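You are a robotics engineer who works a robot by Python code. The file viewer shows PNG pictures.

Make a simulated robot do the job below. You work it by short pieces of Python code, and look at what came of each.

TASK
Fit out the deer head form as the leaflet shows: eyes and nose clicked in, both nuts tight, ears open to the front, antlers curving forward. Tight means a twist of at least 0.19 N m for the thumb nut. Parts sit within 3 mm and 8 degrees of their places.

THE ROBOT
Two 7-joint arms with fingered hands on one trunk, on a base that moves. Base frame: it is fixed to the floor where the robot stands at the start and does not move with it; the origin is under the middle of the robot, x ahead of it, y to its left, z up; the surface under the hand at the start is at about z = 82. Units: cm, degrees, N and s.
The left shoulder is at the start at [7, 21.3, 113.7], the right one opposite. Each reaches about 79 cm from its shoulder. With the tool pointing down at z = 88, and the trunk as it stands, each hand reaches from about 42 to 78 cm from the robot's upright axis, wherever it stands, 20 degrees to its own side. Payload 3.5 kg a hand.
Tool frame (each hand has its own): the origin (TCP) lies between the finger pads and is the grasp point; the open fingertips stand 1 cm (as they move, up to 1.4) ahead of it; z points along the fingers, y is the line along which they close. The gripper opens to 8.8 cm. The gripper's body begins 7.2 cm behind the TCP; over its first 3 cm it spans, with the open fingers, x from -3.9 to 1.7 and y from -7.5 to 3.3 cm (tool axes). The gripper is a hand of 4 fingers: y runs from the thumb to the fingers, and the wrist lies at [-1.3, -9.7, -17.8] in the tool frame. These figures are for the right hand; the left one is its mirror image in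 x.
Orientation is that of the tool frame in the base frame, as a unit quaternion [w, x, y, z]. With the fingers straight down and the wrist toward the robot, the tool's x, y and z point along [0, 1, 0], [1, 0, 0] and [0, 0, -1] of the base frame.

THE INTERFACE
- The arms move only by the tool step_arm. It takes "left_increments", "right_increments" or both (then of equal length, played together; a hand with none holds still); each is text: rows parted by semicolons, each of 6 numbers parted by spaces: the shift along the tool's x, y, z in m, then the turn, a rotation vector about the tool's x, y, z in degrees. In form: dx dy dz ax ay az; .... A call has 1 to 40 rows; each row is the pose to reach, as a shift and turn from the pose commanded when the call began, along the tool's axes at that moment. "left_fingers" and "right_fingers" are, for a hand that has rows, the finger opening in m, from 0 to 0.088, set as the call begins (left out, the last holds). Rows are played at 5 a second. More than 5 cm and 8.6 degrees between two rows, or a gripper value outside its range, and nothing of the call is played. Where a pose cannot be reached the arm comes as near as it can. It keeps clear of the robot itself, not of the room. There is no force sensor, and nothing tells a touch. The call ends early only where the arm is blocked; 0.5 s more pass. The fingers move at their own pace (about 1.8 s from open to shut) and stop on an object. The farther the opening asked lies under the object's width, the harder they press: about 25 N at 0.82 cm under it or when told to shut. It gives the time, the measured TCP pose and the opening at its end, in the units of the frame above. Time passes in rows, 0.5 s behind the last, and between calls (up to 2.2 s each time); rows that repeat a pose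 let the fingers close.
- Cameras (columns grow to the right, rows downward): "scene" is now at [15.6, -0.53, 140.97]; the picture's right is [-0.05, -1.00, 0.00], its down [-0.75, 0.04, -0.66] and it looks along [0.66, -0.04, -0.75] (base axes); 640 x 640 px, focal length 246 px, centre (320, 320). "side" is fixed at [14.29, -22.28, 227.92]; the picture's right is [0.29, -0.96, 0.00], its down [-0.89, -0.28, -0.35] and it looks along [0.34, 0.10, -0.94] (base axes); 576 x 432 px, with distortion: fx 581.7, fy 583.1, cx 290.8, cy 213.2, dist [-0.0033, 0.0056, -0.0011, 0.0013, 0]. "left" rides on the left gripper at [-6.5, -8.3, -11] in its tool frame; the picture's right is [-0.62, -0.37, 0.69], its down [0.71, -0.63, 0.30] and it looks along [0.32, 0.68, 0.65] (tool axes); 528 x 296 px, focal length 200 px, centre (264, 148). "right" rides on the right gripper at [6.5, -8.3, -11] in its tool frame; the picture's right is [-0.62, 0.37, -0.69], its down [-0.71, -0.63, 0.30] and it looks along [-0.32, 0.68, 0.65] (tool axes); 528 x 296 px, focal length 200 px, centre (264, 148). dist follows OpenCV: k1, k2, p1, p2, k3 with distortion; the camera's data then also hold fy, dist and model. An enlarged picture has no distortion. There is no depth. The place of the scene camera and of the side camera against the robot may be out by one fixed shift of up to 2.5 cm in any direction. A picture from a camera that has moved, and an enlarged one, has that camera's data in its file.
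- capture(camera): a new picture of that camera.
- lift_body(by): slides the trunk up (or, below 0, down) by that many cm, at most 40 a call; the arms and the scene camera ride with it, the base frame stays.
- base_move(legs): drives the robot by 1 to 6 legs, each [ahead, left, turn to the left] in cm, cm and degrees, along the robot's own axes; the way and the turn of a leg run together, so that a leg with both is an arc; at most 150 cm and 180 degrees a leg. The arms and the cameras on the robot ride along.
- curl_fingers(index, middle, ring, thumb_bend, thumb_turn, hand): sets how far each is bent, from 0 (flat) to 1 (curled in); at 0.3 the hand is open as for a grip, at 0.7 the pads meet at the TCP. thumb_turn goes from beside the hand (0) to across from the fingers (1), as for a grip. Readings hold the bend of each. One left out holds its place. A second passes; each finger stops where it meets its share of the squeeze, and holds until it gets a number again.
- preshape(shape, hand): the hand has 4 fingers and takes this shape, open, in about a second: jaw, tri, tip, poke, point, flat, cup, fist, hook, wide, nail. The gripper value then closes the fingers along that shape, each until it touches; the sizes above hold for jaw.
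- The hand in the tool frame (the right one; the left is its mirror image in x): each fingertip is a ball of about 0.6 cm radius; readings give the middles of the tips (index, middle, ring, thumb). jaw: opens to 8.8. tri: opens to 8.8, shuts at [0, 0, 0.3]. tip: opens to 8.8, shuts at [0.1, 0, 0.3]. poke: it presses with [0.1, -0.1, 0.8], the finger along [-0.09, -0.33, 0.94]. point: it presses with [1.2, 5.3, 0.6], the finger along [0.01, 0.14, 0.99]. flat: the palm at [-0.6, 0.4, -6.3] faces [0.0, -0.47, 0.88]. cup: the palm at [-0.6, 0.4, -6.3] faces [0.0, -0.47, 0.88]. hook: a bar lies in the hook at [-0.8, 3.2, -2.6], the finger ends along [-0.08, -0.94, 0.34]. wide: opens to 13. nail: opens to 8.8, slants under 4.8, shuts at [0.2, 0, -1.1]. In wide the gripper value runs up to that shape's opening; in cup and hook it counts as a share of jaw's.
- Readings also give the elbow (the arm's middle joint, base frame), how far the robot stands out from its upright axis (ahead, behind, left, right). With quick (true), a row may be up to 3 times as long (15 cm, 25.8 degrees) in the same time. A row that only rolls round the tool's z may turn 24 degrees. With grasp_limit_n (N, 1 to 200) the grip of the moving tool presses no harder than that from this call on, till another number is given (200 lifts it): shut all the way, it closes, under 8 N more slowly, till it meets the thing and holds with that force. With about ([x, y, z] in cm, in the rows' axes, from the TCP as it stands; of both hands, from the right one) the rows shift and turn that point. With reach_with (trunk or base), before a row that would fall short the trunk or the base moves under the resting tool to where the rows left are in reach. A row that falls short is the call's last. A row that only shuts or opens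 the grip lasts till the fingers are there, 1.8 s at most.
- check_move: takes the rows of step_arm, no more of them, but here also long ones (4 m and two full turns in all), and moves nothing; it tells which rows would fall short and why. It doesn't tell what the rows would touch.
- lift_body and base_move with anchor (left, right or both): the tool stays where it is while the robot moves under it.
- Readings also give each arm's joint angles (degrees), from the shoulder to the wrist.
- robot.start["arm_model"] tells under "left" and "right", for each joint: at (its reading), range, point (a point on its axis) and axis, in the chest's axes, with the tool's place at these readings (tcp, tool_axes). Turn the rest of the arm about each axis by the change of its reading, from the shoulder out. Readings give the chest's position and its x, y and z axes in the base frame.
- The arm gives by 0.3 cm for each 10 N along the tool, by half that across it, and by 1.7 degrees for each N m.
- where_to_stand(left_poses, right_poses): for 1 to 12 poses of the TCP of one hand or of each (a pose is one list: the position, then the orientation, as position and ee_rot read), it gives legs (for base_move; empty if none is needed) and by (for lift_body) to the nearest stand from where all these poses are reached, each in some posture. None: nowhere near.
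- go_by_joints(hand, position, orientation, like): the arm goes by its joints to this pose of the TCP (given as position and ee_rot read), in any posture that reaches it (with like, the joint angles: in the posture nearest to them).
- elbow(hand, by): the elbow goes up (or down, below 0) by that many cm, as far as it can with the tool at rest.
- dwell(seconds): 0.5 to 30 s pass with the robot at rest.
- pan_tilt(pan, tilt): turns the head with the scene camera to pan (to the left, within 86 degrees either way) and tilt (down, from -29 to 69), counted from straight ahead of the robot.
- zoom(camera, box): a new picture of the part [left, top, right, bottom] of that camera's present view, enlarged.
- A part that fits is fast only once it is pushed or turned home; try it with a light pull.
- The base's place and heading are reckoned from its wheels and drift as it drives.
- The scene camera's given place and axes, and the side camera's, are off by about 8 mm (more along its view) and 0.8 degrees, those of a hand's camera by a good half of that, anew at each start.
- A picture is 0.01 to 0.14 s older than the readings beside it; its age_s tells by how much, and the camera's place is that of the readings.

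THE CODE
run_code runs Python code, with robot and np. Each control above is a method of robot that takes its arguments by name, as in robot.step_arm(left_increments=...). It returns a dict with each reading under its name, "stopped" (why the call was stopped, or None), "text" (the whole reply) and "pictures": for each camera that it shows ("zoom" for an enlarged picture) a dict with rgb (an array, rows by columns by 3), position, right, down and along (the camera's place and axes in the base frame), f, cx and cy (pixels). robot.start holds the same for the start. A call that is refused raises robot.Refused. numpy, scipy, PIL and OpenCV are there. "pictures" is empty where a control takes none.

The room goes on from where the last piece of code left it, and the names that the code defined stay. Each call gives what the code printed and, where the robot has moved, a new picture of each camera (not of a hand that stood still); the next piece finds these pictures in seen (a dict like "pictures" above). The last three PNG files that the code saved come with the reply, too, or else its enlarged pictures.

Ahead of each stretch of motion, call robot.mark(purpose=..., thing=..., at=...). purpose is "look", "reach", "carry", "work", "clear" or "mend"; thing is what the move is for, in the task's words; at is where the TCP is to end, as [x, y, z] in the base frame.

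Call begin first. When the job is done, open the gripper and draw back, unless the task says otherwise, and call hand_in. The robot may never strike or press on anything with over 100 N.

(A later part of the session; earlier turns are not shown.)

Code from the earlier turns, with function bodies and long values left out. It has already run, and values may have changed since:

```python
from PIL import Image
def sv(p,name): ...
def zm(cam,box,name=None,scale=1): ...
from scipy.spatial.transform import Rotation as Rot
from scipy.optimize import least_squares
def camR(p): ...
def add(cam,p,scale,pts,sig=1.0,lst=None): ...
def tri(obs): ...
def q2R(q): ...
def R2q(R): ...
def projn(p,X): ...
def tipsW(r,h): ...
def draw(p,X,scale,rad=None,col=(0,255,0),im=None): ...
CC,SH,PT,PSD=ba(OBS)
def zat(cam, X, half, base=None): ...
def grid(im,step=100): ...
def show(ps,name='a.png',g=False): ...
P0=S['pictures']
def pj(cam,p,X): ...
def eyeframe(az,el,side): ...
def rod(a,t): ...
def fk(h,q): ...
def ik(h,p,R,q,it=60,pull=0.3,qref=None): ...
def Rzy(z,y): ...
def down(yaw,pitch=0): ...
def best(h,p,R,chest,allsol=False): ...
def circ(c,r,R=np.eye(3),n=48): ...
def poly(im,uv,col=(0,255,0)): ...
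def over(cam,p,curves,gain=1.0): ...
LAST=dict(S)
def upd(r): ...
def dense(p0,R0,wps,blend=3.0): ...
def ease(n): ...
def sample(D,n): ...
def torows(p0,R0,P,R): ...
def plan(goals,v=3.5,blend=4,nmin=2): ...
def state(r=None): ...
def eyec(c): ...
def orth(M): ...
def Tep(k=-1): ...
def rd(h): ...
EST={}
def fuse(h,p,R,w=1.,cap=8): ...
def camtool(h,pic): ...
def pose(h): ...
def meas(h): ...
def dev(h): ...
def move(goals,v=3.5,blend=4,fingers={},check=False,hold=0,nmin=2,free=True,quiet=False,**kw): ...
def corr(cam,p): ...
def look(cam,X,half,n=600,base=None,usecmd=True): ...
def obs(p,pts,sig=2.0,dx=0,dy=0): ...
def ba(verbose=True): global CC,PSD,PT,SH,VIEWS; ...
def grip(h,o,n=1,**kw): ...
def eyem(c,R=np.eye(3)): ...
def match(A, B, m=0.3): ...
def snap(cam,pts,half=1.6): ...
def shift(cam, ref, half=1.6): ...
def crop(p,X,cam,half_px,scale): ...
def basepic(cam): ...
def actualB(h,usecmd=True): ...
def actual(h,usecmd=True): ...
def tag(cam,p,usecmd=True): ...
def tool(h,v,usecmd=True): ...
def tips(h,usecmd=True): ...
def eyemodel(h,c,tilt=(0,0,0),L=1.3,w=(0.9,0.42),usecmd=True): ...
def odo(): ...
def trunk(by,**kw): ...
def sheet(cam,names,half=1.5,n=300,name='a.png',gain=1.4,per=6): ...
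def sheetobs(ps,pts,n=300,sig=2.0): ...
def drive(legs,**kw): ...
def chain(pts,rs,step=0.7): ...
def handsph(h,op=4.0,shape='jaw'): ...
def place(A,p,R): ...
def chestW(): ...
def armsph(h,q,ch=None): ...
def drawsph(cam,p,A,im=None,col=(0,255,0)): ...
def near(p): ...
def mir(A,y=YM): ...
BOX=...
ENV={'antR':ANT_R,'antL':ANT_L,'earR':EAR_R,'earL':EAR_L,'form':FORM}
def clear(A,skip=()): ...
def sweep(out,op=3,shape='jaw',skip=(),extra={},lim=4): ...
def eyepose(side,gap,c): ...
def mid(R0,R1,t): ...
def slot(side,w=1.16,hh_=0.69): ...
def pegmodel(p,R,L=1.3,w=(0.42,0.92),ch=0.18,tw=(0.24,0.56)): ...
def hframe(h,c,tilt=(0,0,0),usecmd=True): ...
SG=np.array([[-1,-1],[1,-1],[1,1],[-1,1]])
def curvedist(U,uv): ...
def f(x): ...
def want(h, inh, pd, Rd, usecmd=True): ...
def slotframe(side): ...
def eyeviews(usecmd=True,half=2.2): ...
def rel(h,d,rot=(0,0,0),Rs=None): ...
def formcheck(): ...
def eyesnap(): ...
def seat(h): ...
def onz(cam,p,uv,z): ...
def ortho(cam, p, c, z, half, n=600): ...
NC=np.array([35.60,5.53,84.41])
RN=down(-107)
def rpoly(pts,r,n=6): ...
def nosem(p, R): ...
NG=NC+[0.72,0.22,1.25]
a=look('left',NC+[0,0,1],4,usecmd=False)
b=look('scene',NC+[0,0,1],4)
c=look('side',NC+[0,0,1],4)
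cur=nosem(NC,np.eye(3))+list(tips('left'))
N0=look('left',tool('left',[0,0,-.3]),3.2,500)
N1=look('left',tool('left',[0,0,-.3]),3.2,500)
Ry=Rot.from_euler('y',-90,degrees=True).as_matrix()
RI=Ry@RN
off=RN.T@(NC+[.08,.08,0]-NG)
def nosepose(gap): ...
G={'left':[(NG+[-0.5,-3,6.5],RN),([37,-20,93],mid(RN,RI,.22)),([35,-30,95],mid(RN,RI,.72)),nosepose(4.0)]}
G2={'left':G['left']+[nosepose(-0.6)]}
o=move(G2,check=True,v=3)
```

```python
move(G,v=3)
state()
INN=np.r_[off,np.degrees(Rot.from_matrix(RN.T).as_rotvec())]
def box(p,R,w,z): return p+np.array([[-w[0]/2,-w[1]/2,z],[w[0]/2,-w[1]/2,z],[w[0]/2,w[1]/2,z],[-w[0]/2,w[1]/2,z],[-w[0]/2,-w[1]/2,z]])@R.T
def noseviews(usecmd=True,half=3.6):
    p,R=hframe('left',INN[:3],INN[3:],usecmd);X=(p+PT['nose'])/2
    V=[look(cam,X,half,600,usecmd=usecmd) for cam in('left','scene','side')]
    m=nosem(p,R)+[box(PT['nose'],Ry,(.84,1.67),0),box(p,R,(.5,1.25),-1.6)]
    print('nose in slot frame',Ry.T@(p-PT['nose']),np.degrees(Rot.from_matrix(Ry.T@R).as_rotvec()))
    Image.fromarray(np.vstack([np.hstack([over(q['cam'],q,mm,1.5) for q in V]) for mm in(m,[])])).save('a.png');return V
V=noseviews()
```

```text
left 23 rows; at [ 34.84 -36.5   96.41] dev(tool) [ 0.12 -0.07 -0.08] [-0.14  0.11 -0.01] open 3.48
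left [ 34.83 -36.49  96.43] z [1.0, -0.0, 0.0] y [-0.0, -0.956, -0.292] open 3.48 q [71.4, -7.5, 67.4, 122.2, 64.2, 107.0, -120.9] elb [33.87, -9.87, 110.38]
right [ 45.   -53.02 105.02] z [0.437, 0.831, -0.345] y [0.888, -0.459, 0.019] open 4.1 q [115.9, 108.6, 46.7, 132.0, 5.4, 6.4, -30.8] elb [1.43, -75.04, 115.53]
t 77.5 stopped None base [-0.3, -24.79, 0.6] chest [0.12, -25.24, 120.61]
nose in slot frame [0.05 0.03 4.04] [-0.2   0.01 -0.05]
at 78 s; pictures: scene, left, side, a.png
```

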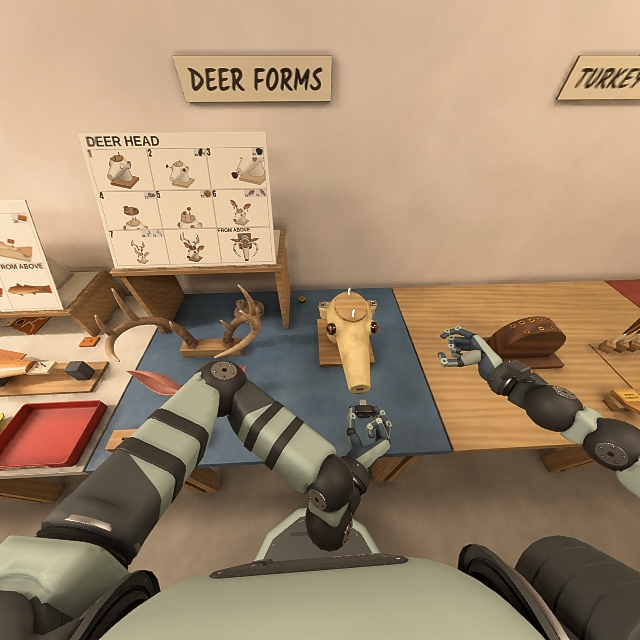

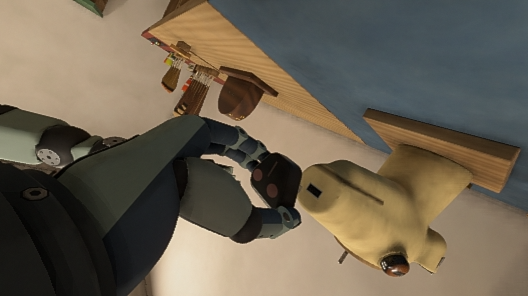

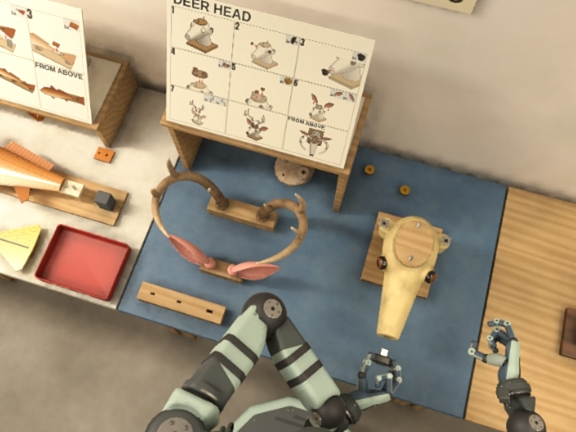

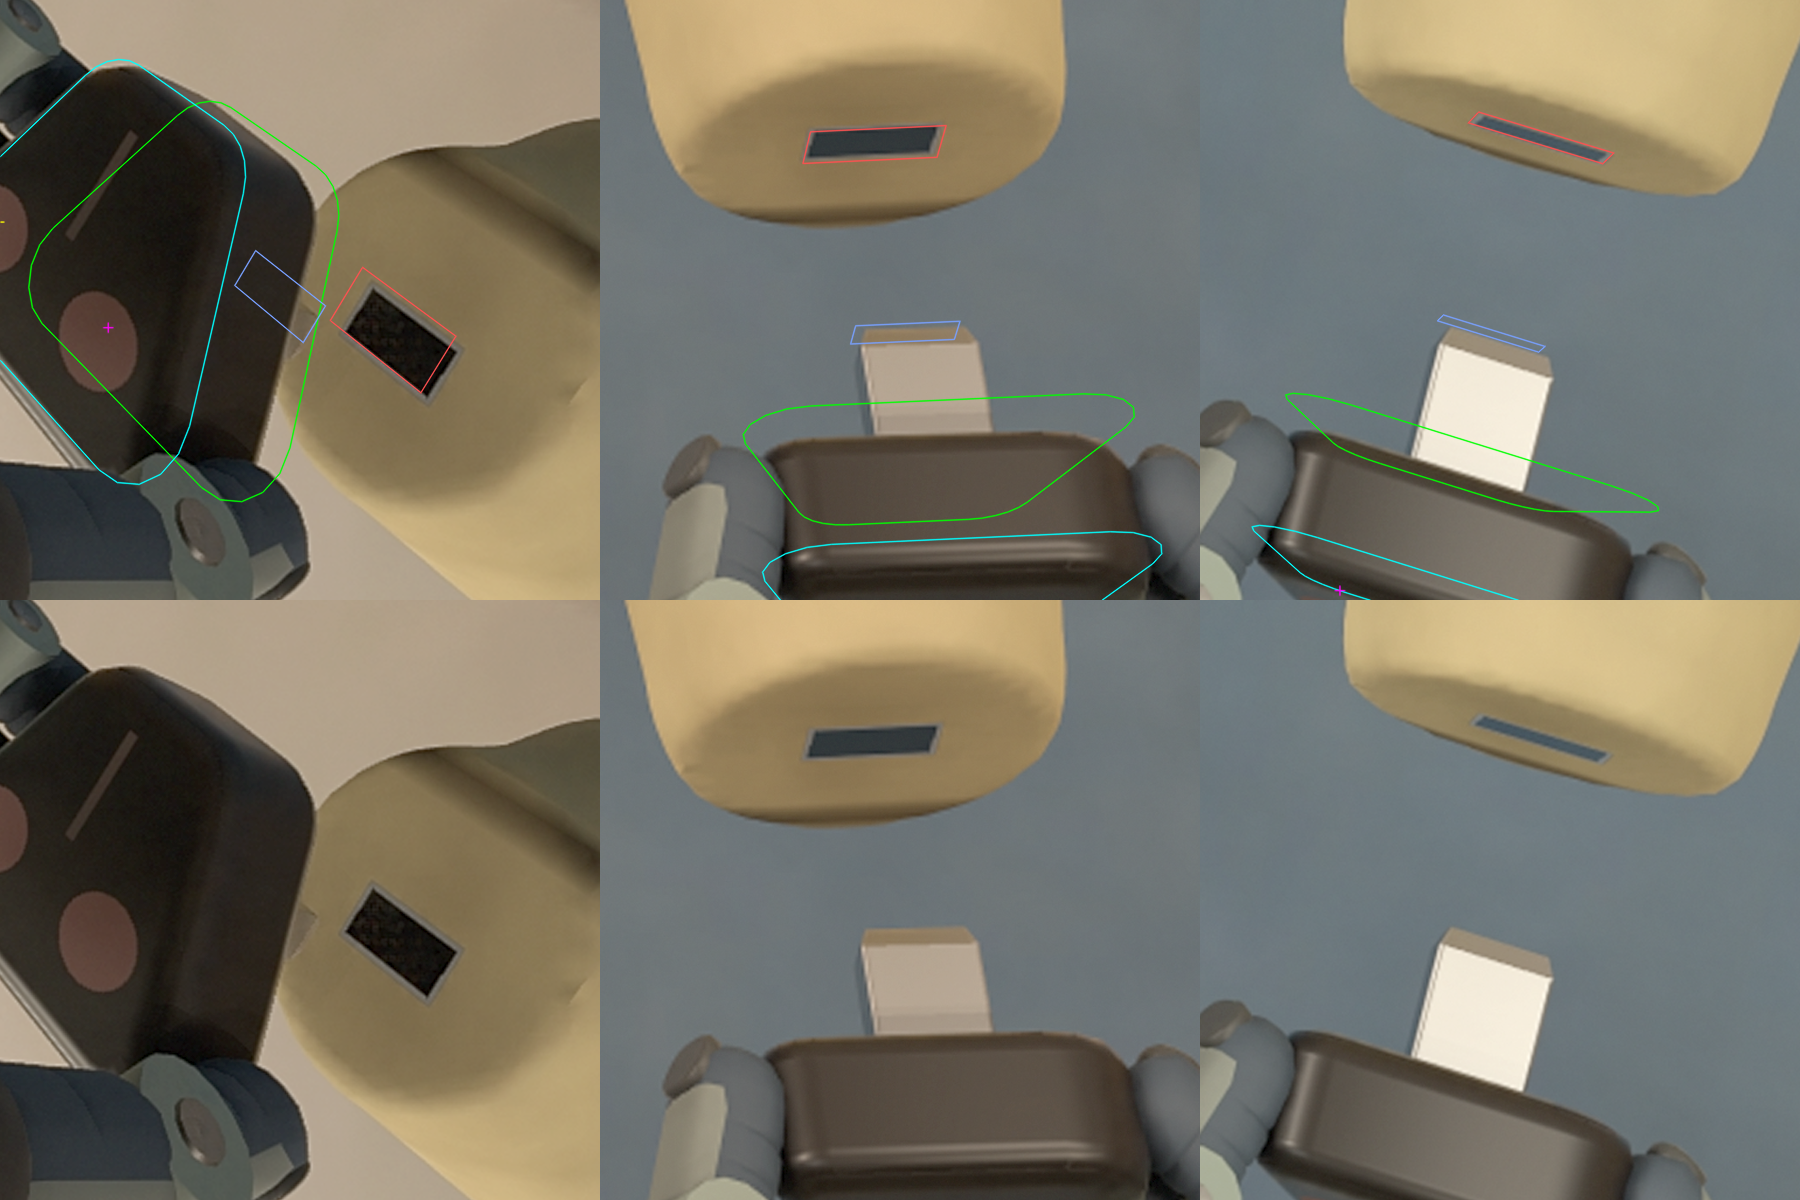

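```python
SL=[{0:(373,282),3:(465,349),2:(429,404),1:(339,333)},{2:(210,128),1:(344,123),0:(336,156),3:(203,161)},{2:(280,113),1:(413,153),0:(403,163),3:(271,123)}]
PG=[dict(T3=(317,317)),dict(T2=(268,329),T1=(368,326),S2=(262,346),S1=(376,341)),dict(T2=(250,327),T1=(349,357),S2=(241,343),S1=(353,377))]
ED=[{},{2:(275,435),1:(391,432)},{2:(215,457),1:(324,491)}]
def f(x):
    p,R=hframe('left',x[:3],INN[3:]);R=R@Rot.from_rotvec(np.radians(x[3:6])).as_matrix()
    wx,wy,ch,cw,sx,sy=x[6:12];off=x[12:18].reshape(3,2);nz=x[18:21];c=PT['nose']+x[21:24];Rs=Ry@Rot.from_rotvec(np.radians(x[24:27])).as_matrix();L=1.6;out=[]
    for j,pic in enumerate(V):
        P=lambda X:pj(pic['cam'],pic,X)+off[j]
        for i,uv in SL[j].items(): out.append((P(c+Rs@[SG[i][0]*sx/2,SG[i][1]*sy/2,0])[0]-uv)/1.2)
        for nme,uv in PG[j].items():
            s=SG[int(nme[1])];v={'S':[s[0]*wx/2,s[1]*wy/2,-L+ch],'T':[s[0]*(wx/2-cw),s[1]*(wy/2-cw),-L]}[nme[0]];out.append((P(p+R@v)[0]-uv)/1.5)
        for i,uv in ED[j].items(): out.append(curvedist(P(p+np.linspace([SG[i][0]*wx/2,SG[i][1]*wy/2,0],[SG[i][0]*wx/2,SG[i][1]*wy/2,-L],100)@R.T),uv)/1.2)
        if j==0:
            out.append((P(p+R@nz)[0]-(98,341))/2);out.append(curvedist(P(p+np.linspace([.5,0,nz[2]],[-1.6,0,nz[2]],100)@R.T),[(134,133),(69,238)])/1.5)
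    out+=[off.ravel()/[8,8,2,2,2,2],(nz-[.53,1.045,1.93])/[.05,.02,.3],x[21:24]/.1,x[24:27]/.4,x[3:6]/1.5,[(wx-(sx-.29))/.04,(cw-.1)/.02]]
    return np.concatenate(out)
r=least_squares(f,np.r_[INN[:3],0,0,0,.55,1.38,.2,.1,.84,1.67,np.zeros(6),.53,1.045,1.93,np.zeros(6)],loss='soft_l1');x=r.x;sd=np.sqrt(np.diag(np.linalg.inv(r.jac.T@r.jac)))
print(INN[:3],x[:6],sd[:6]);print(x[6:12],x[12:18],x[18:21],x[21:27],np.abs(r.fun).max())
p,R=hframe('left',x[:3],INN[3:]);R=R@Rot.from_rotvec(np.radians(x[3:6])).as_matrix();cN=PT['nose']+x[21:24]
print('tip - slot',p-R[:,2]*1.6-cN,'turn',np.degrees(Rot.from_matrix(R@Ry.T).as_rotvec()))
INN2=np.r_[x[:3],np.degrees(Rot.from_matrix(actual('left')[1].T@R).as_rotvec())]
```

```text
[-0.57  0.32  1.25] [-0.46  0.37  1.15 -0.05 -0.4  -0.45] [0.07 0.04 0.03 0.43 0.89 0.95]
[0.59 1.36 0.23 0.08 0.84 1.65] [ 9.75  9.19 -0.82 -0.71  0.97  1.55] [0.57 1.04 1.95] [ 0.01  0.01  0.04 -0.09 -0.08  0.03] 1.725593676638255
tip - slot [-2.55 -0.06  0.11] turn [ 0.51 -0.39 -0.25]
at 78 s; pictures: none, as the robot has not moved
```

```python
INN=INN2
move({'left':[want('left',INN,cN+[-1.82,0,0],Ry)]},v=0.8,free=False)
p,R=hframe('left',INN[:3],INN[3:]);print(p-R[:,2]*1.6-cN,np.degrees(Rot.from_matrix(R@Ry.T).as_rotvec()))
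V=[look(cam,cN-[.5,0,0],2,600) for cam in('left','scene','side')]
m=[box(cN,Ry,(.84,1.65),0),box(p,R,(.43,1.2),-1.6),box(p,R,(.59,1.36),-1.37),p+R@x[18:21]]
Image.fromarray(np.vstack([np.hstack([over(q['cam'],q,mm,1.7) for q in V]) for mm in(m,)])).save('a.png')
```

```text
left 4 rows; at [ 37.17 -36.44  96.33] dev(tool) [-0.07 -0.16 -0.09] [0.21 0.31 0.02] open 3.48
[-0.19  0.11 -0.03] [-0.02 -0.29  0.23]
at 79 s; pictures: scene, left, side, a.png
```

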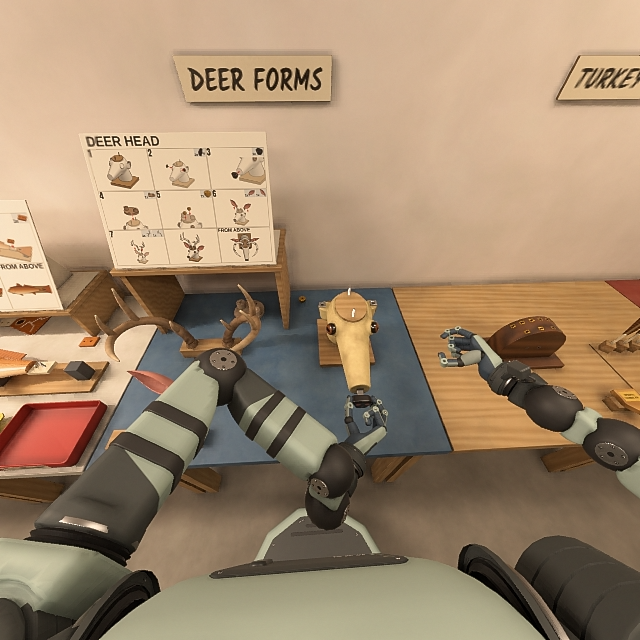

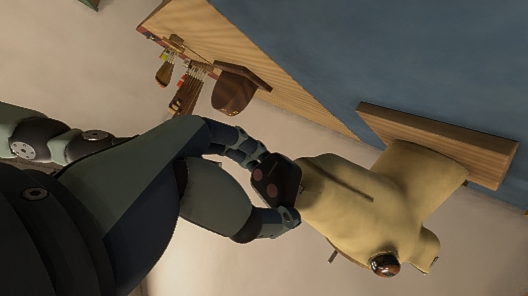

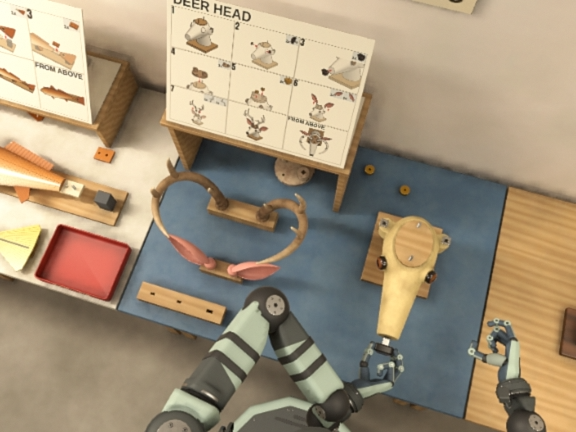

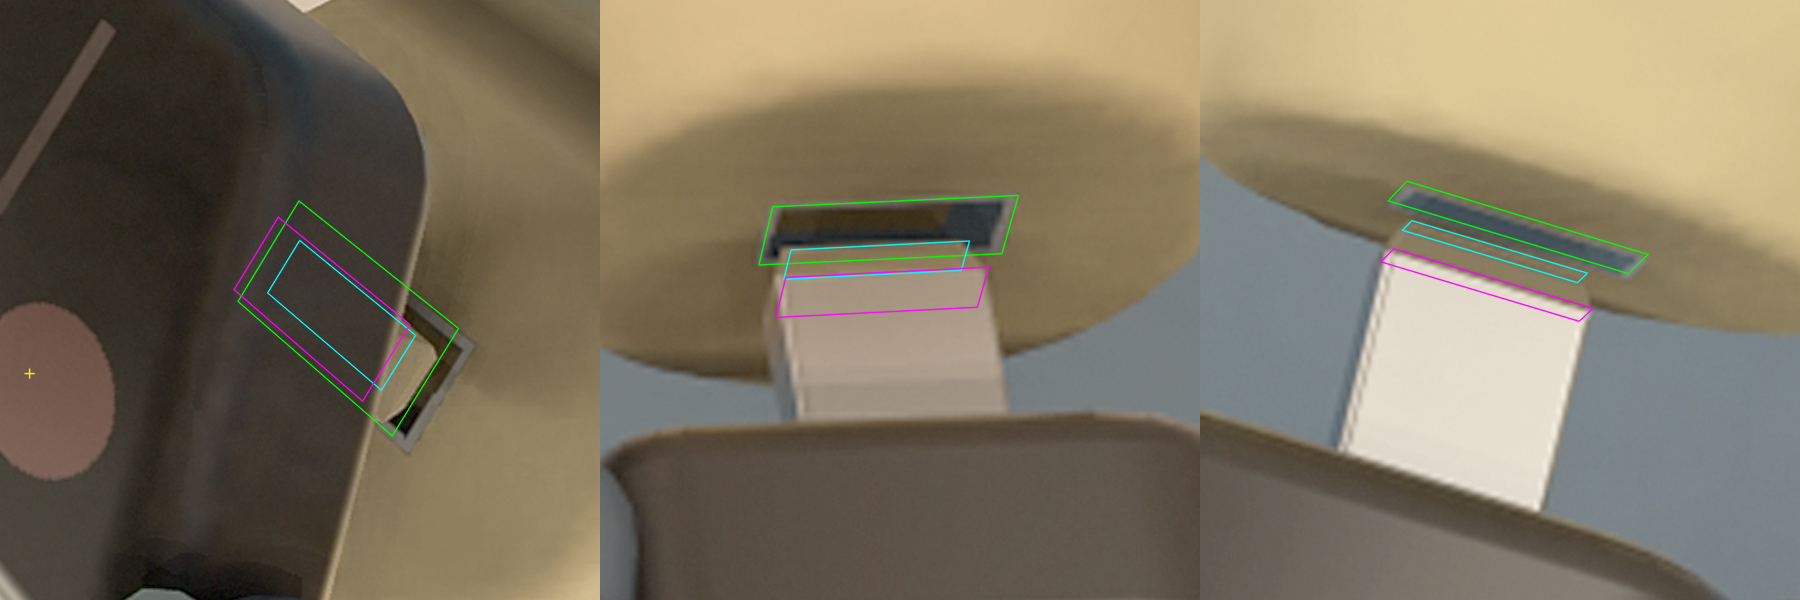

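```python
I3=np.eye(3)
robot.mark(purpose='work',thing='nose',at=[39.1,-36.5,96.3])
FORMREF=snap('side',[PT['studB_top'],PT['studF_top'],PT['earR']],1.6)
move({'left':[rel('left',[0.05,-.12,0.01],Rs=I3),rel('left',[1.3,-.12,0.01],Rs=I3)]},v=0.3,blend=.1,free=False)
def nv(usecmd=True):
    p,R=hframe('left',INN[:3],INN[3:],usecmd);print('nose back - slot',p-cN,np.degrees(Rot.from_matrix(R@Ry.T).as_rotvec()),LAST['left_opening'])
    V=[look(cam,cN-[.8,0,0],3,500,usecmd=usecmd) for cam in('left','scene','side')]
    show([over(q['cam'],q,[box(cN,Ry,(.84,1.65),0),p+R@x[18:21]],1.7) for q in V]);formcheck();return V
V=nv()
```

```text
left 7 rows; at [ 38.47 -36.56  96.34] dev(tool) [ 0.05 -0.05 -0.38] [ 0.04  0.25 -0.15] open 3.48
nose back - slot [-0.67 -0.12  0.03] [-0.21 -0.21  0.11] 3.48
form shift (cm): [[0.0, 0.0], [0.0, 0.0], [0.0, -0.0]]
at 81 s; pictures: scene, left, side, a.png
```

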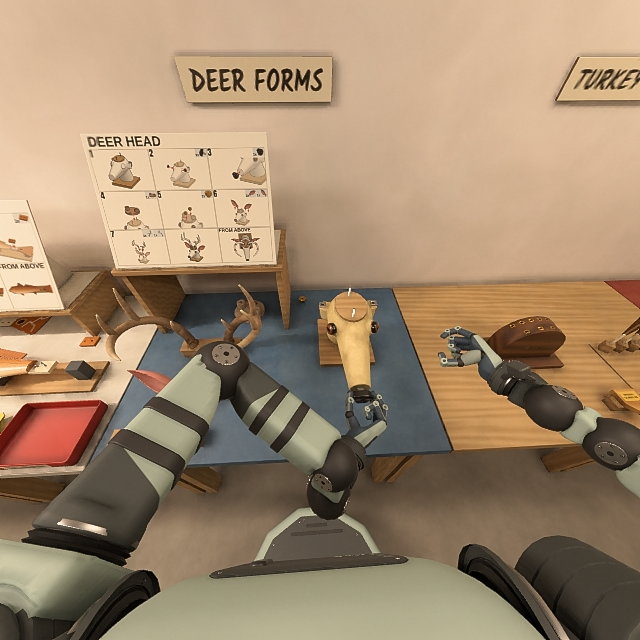

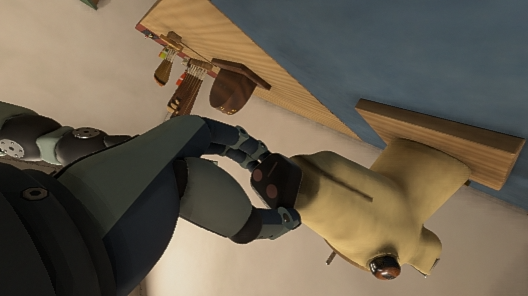

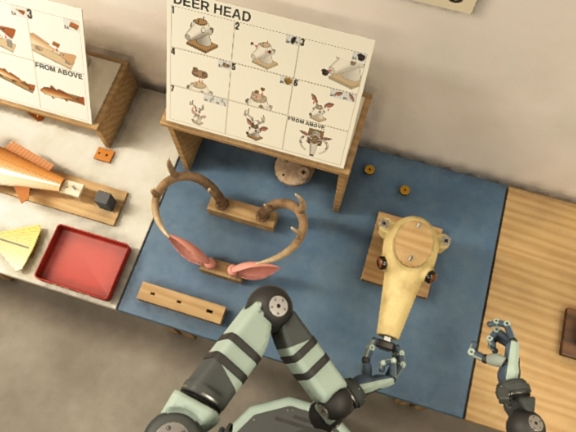

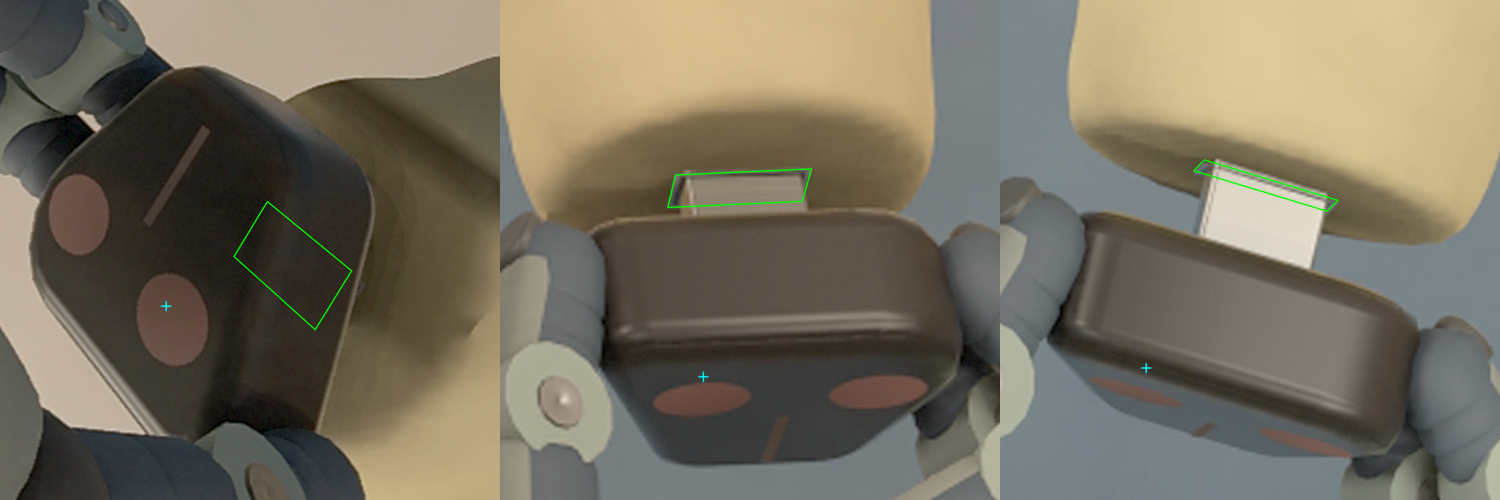

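```python
V=[look(cam,cN-[.4,0,0],1.5,600,usecmd=False) for cam in('left','scene','side')]
show([over(q['cam'],q,[],2) for q in V])
print(actual('left',False)[0]-pose('left')[0],camtool('left',basepic('left'))[0]-EST['left'][0],rd('left')[0]-EST['left'][0]);state()
p,R=hframe('left',INN[:3],INN[3:],False);print(p-cN)
```

```text
[-0.29  0.04  0.08] [-0.21  0.06  0.08] [-0.38  0.03  0.07]
left [ 38.47 -36.56  96.34] z [1.0, 0.004, -0.007] y [0.002, -0.959, -0.284] open 3.48 q [80.0, -9.9, 63.4, 118.1, 66.0, 100.5, -109.1] elb [34.81, -10.91, 114.5]
right [ 45.   -53.02 105.02] z [0.437, 0.831, -0.345] y [0.888, -0.459, 0.019] open 4.1 q [116.0, 108.5, 46.5, 131.8, 5.3, 6.3, -30.8] elb [1.52, -74.87, 115.34]
t 80.5 stopped None base [-0.31, -24.78, 0.6] chest [0.0, -25.1, 120.63]
[-0.78 -0.11  0.06]
at 81 s; pictures: a.png
```

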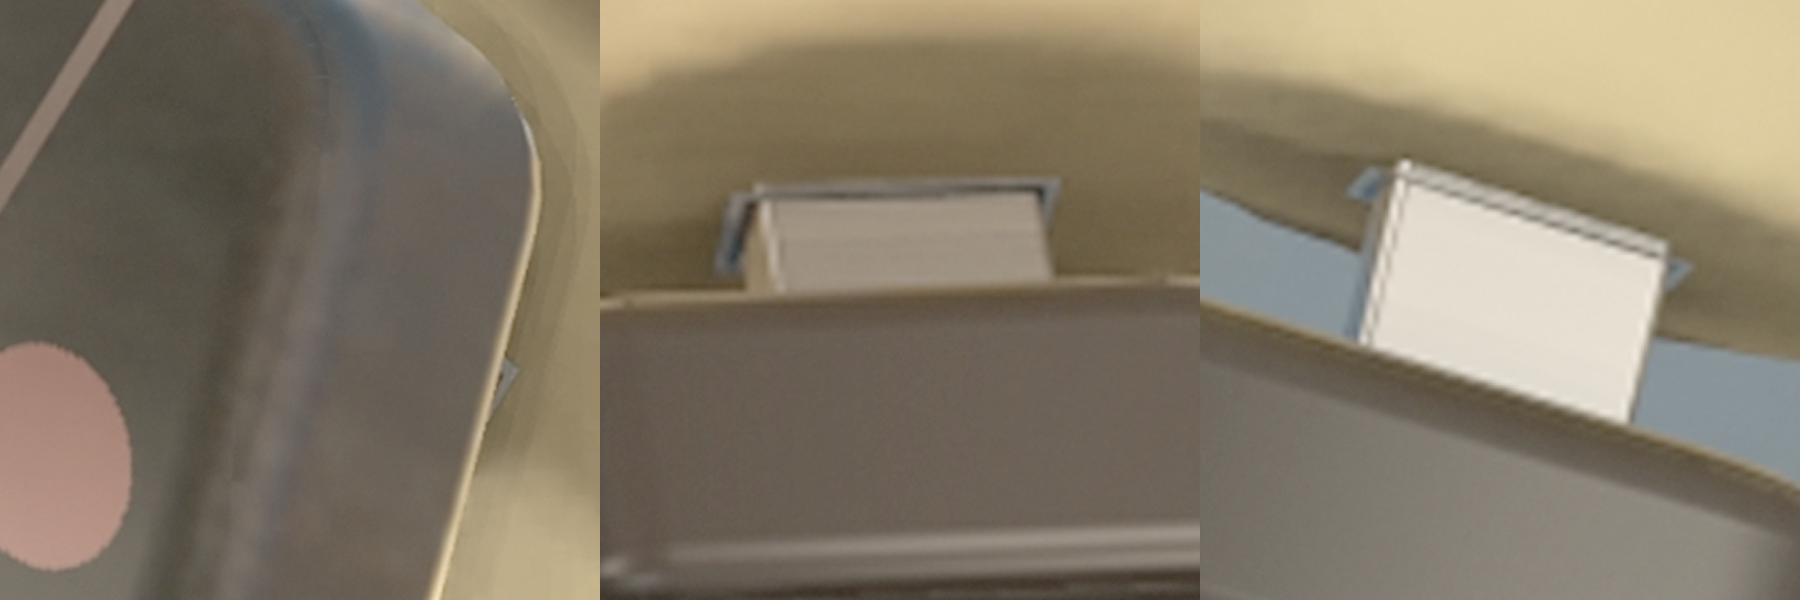

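```python
move({'left':[rel('left',[1.15,.05,0],Rs=I3)]},v=0.25,hold=1,free=False)
V=nv(False);print(LAST['left_fingertips'])
```

```text
left 7 rows; at [ 39.62 -36.51  96.34] dev(tool) [-0.01 -0.08 -0.42] [0.01 0.09 0.01] open 3.48
nose back - slot [ 0.27 -0.02  0.03] [-0.1  -0.1   0.03] 3.48
form shift (cm): [[-0.0, 0.0], [0.0, 0.0], [-0.0, 0.0]]
[[-0.71, 2.37, 0.32], [0.68, 2.41, 0.27], [2.08, -0.28, -5.55], [0.0, -2.67, 0.3]]
at 82 s; pictures: scene, left, side, a.png
```

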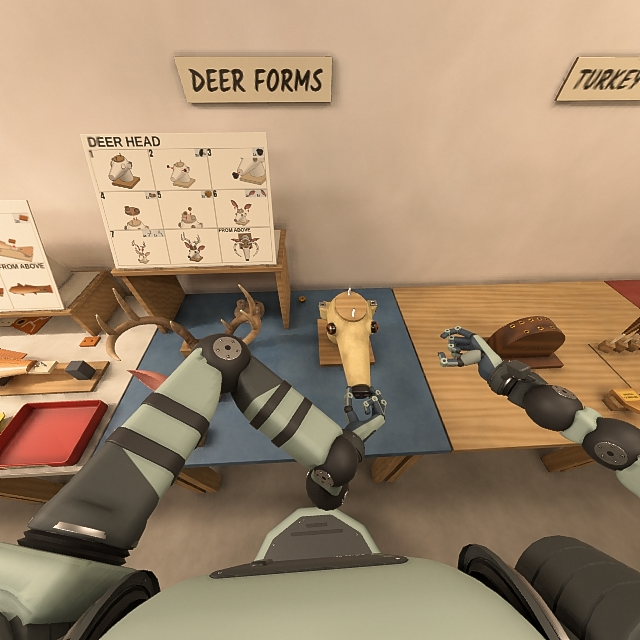

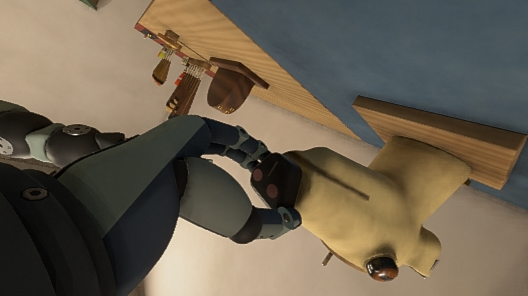

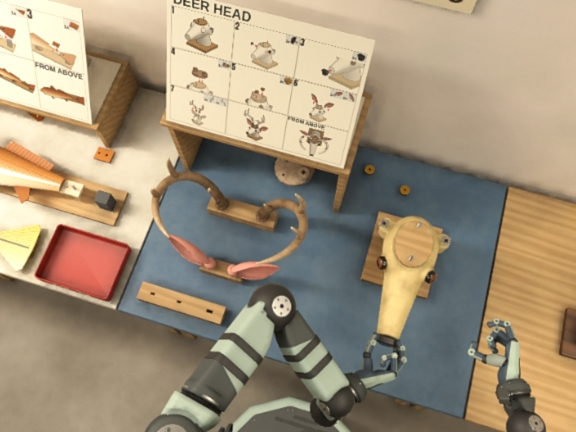

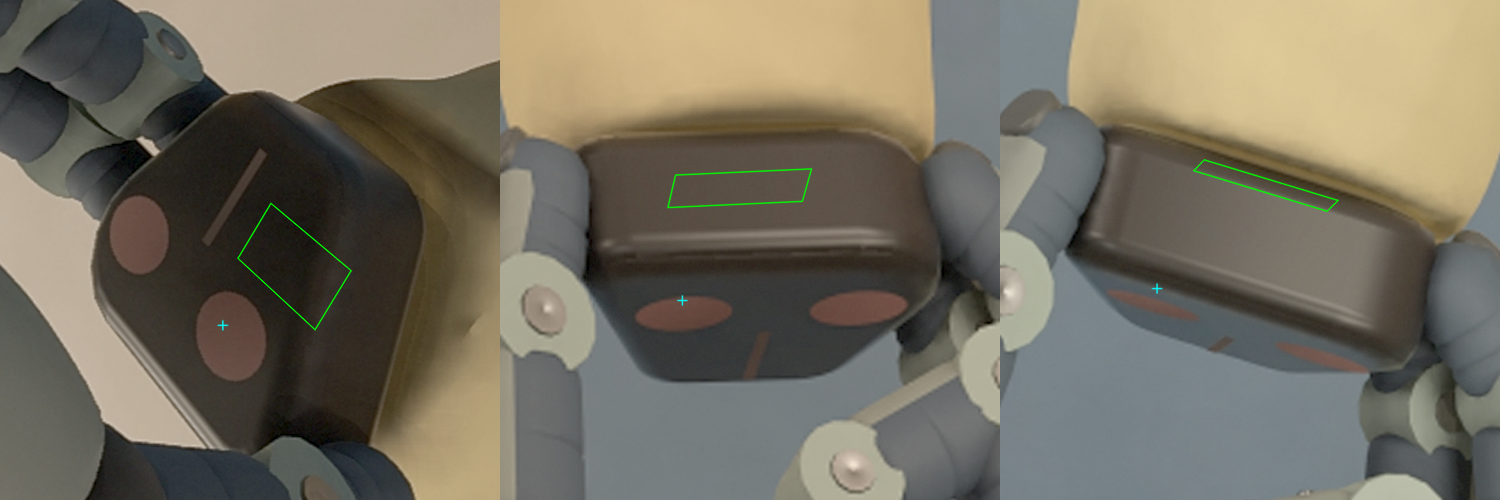

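```python
def nsnap(): return [look(cam,cN+[-1.9,0,.4],2.2,400,usecmd=False) for cam in('scene','side')]
n0=nsnap()
move({'left':[rel('left',[.3,0,0],Rs=I3)]},v=0.2,hold=1,free=False)
n1=nsnap();print([np.round(match(a,b,0.2)[0]*4.4/400,3).tolist() for a,b in zip(n0,n1)]);formcheck()
show([over(p['cam'],p,[],1.6) for p in n0+n1])
```

```text
left 2 rows; at [ 39.92 -36.51  96.34] dev(tool) [-0.   -0.06 -0.7 ] [-0.32  0.06  0.02] open 3.47
[[-0.002, -0.001], [0.0, -0.0]]
form shift (cm): [[0.0, 0.0], [0.0, 0.0], [0.0, -0.0]]
at 83 s; pictures: scene, side, a.png
```

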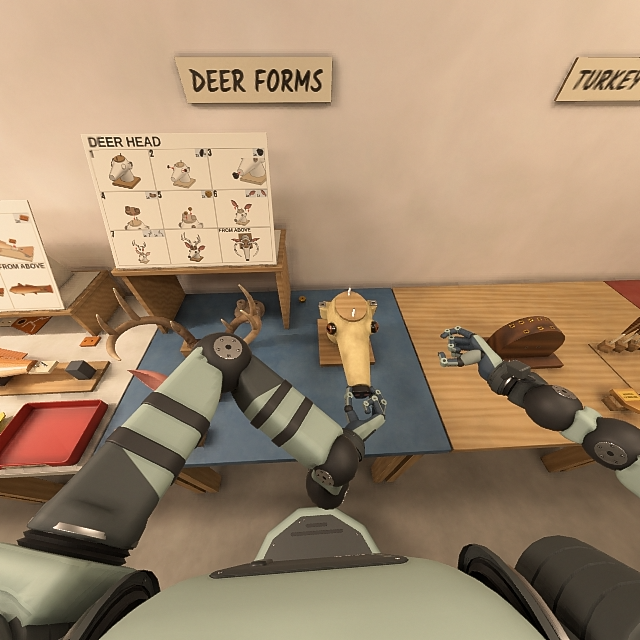

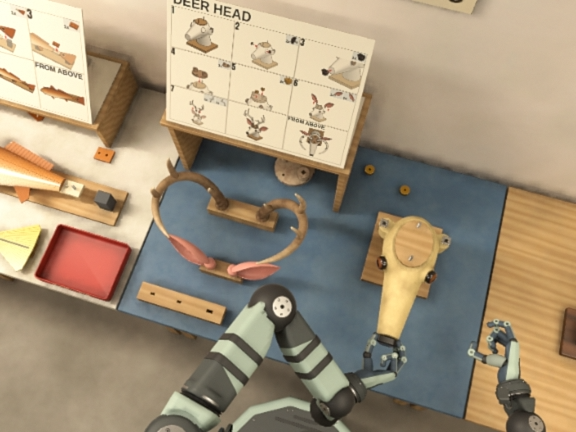

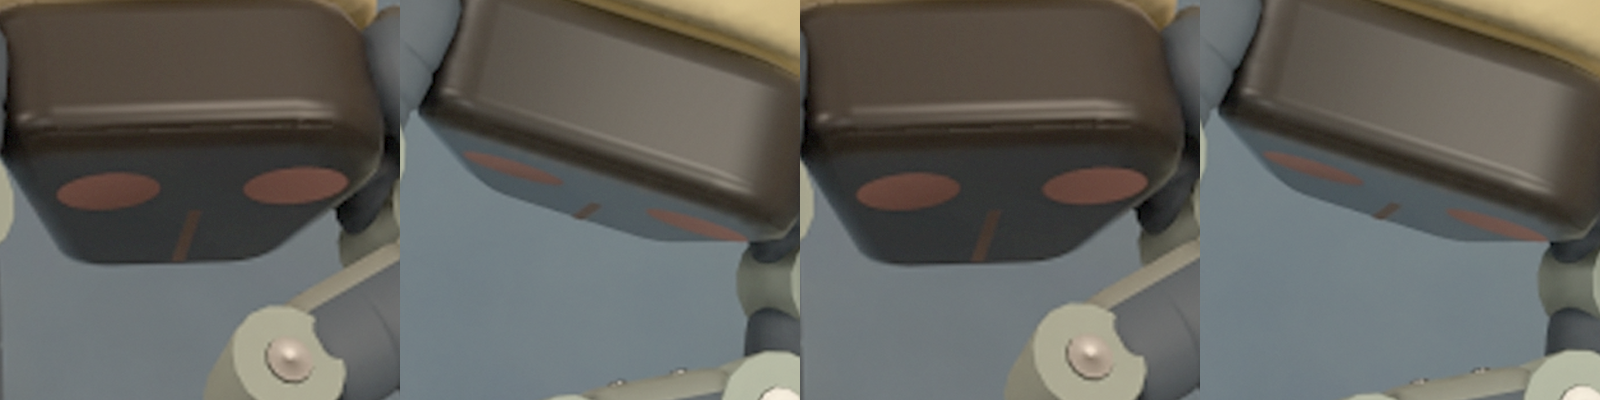

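```python
move({'left':[rel('left',[-1.15,0,0],Rs=I3)]},v=0.3,free=False,fingers={'left':0},grasp_limit_n=4)
n2=nsnap();print([np.round(match(a,b,0.3)[0]*4.4/400,3).tolist() for a,b in zip(n1,n2)],LAST['left_fingertips']);formcheck()
a=look('side',cN+[-1,0,.4],3,500);b=look('left',cN+[-1,0,.4],3,500)
show([over(p['cam'],p,[],1.6) for p in(a,b)])
```

```text
left 6 rows; at [ 38.77 -36.51  96.34] dev(tool) [-0.01 -0.03  0.24] [0.21 0.31 0.02] open 3.86
[[-0.015, -0.001], [-0.004, 0.001]] [[-0.73, 2.42, 0.44], [0.81, 2.44, 0.42], [2.06, -0.42, -5.45], [0.05, -2.83, 0.19]]
form shift (cm): [[-0.0, 0.0], [0.0, 0.0], [0.0, 0.0]]
at 85 s; pictures: scene, left, side, a.png
```

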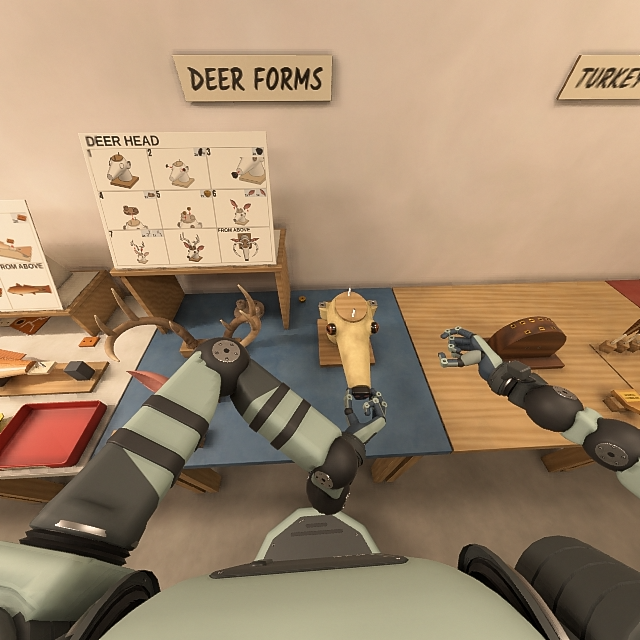

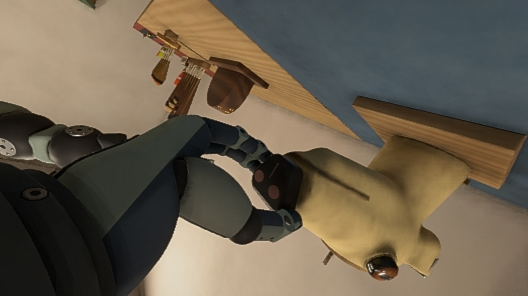

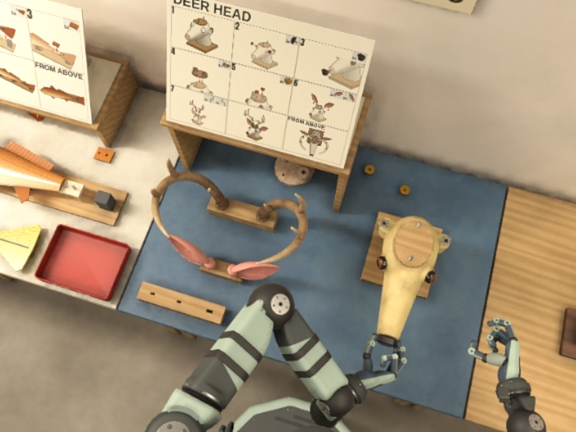

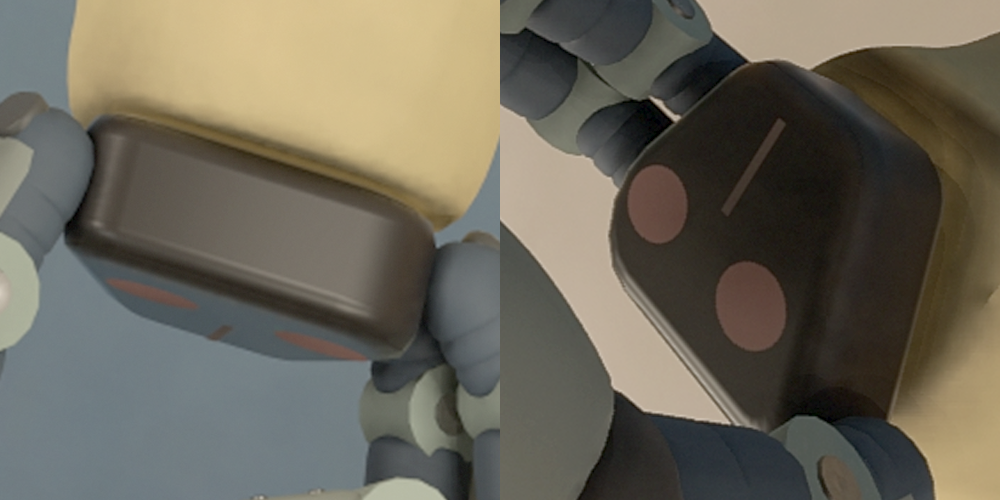

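```python
for uv in[(248,488),(268,484),(423,470),(437,477),(97,499),(103,480)]: print(uv,onz('scene',P0['scene'],uv,0))
a=look('scene',[80,-3,83],9,600);b=look('side',[80,-3,83],9,600);c=look('right',[75,-8,92],18,600)
PC=(PT['plS1']+PT['plS2']+PT['plH1']+PT['plH2'])/4;print(PC,PT['plS1'],PT['plS2'],PT['plH1'],PT['plH2'])
def boxm(lo,hi):
    C=np.array([[x,y,z] for z in(lo[2],hi[2]) for x,y in[(lo[0],lo[1]),(hi[0],lo[1]),(hi[0],hi[1]),(lo[0],hi[1]),(lo[0],lo[1])]]);return C
show([ortho('side',b,PC,82.83,7),ortho('scene',a,PC,82.83,7),over('right',c,[boxm(*BOX['shelf']),boxm(*BOX['legR'])],1.5)])
def grasp(yaw,pitch,tilt): return down(yaw)@Rot.from_euler('x',pitch,degrees=True).as_matrix()@Rot.from_euler('y',tilt,degrees=True).as_matrix()
res=[]
for h in('left','right'):
    H=handsph(h,4.4)
    for s in('plS1','plS2'):
        for yaw in range(-120,121,10):
            for pitch in(-14,-7,0,7,14):
                for tilt in range(-50,51,10):
                    R=grasp(yaw,pitch,tilt);p=PT[s]-[0,0,.85]-R[:,2]*.3
                    A=place(H,p,R);W=A[0,:3]
                    d=np.array([5,W[1],122])-W;d/=np.linalg.norm(d)
                    A=np.vstack([A,chain([W,W+d*15],3.9,3)])
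                    c=clear(A,skip=('table','form','earR','earL','rack','erack','fbase','ftop'));k=min(c,key=c.get)
                    res.append((c[k],h,s,yaw,pitch,tilt,k,W))
res.sort(key=lambda a:-a[0])
for h in('left','right'):
    for s in('plS1','plS2'):
        for r_ in [q for q in res if q[1]==h and q[2]==s][:5]: print(round(r_[0],1),r_[1:])
```

```text
(248, 488) [35.89 32.17  0.  ]
(268, 484) [36.98 22.75  0.  ]
(423, 470) [ 38.57 -54.07   0.  ]
(437, 477) [ 35.24 -59.94   0.  ]
(97, 499) [ 35.52 101.81   0.  ]
(103, 480) [ 43.13 103.04   0.  ]
[79.95 -2.99 84.17] [81.9  -0.04 85.34] [77.85 -5.96 85.34] [76.67 -0.72 83.  ] [83.37 -5.25 83.  ]
3.6 ('left', 'plS1', 20, 0, -30, 'shelf', array([69.31,  6.2 , 99.51]))
3.5 ('left', 'plS1', 40, 14, -40, 'antR', array([68.99,  5.61, 99.48]))
3.3 ('left', 'plS1', 10, -7, -20, 'antR', array([69.15,  5.23, 99.75]))
3.1 ('left', 'plS1', 0, -7, -20, 'antL', array([70.26,  7.37, 99.75]))
3.0 ('left', 'plS1', 20, -7, -30, 'antR', array([67.66,  5.6 , 98.22]))
3.7 ('left', 'plS2', -120, 14, 50, 'shelf', array([69.74,  6.06, 99.09]))
3.4 ('left', 'plS2', 10, 14, -40, 'antR', array([69.49,  5.39, 99.48]))
3.2 ('left', 'plS2', -50, 0, -50, 'shelf', array([82.88, 10.92, 95.13]))
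3.2 ('left', 'plS2', -60, -14, -50, 'antL', array([84.59, 11.77, 92.46]))
3.2 ('left', 'plS2', 0, 7, -40, 'antL', array([69.81,  6.67, 98.6 ]))
3.7 ('right', 'plS1', -90, 14, 40, 'shelf', array([69.27,  6.22, 99.48]))
3.6 ('right', 'plS1', -70, 0, 30, 'antR', array([69.02,  5.59, 99.51]))
3.5 ('right', 'plS1', -20, -14, -10, 'shelf', array([69.59,  6.42, 99.66]))
3.4 ('right', 'plS1', -30, -14, 0, 'shelf', array([69.31,  5.73, 99.7 ]))
3.2 ('right', 'plS1', -80, 7, 40, 'antR', array([68.07,  5.68, 98.6 ]))
3.5 ('right', 'plS2', -10, 0, -40, 'shelf', array([70.14,  6.2 , 99.19]))
3.5 ('right', 'plS2', -20, -7, -30, 'antR', array([69.64,  5.46, 99.51]))
3.4 ('right', 'plS2', -40, -14, -20, 'shelf', array([70.6 ,  6.61, 99.08]))
3.4 ('right', 'plS2', -100, 0, 30, 'antR', array([69.51,  5.36, 99.51]))
3.3 ('right', 'plS2', -60, -14, -50, 'antL', array([82.9 , 11.35, 94.4 ]))
at 85 s; pictures: a.png
```

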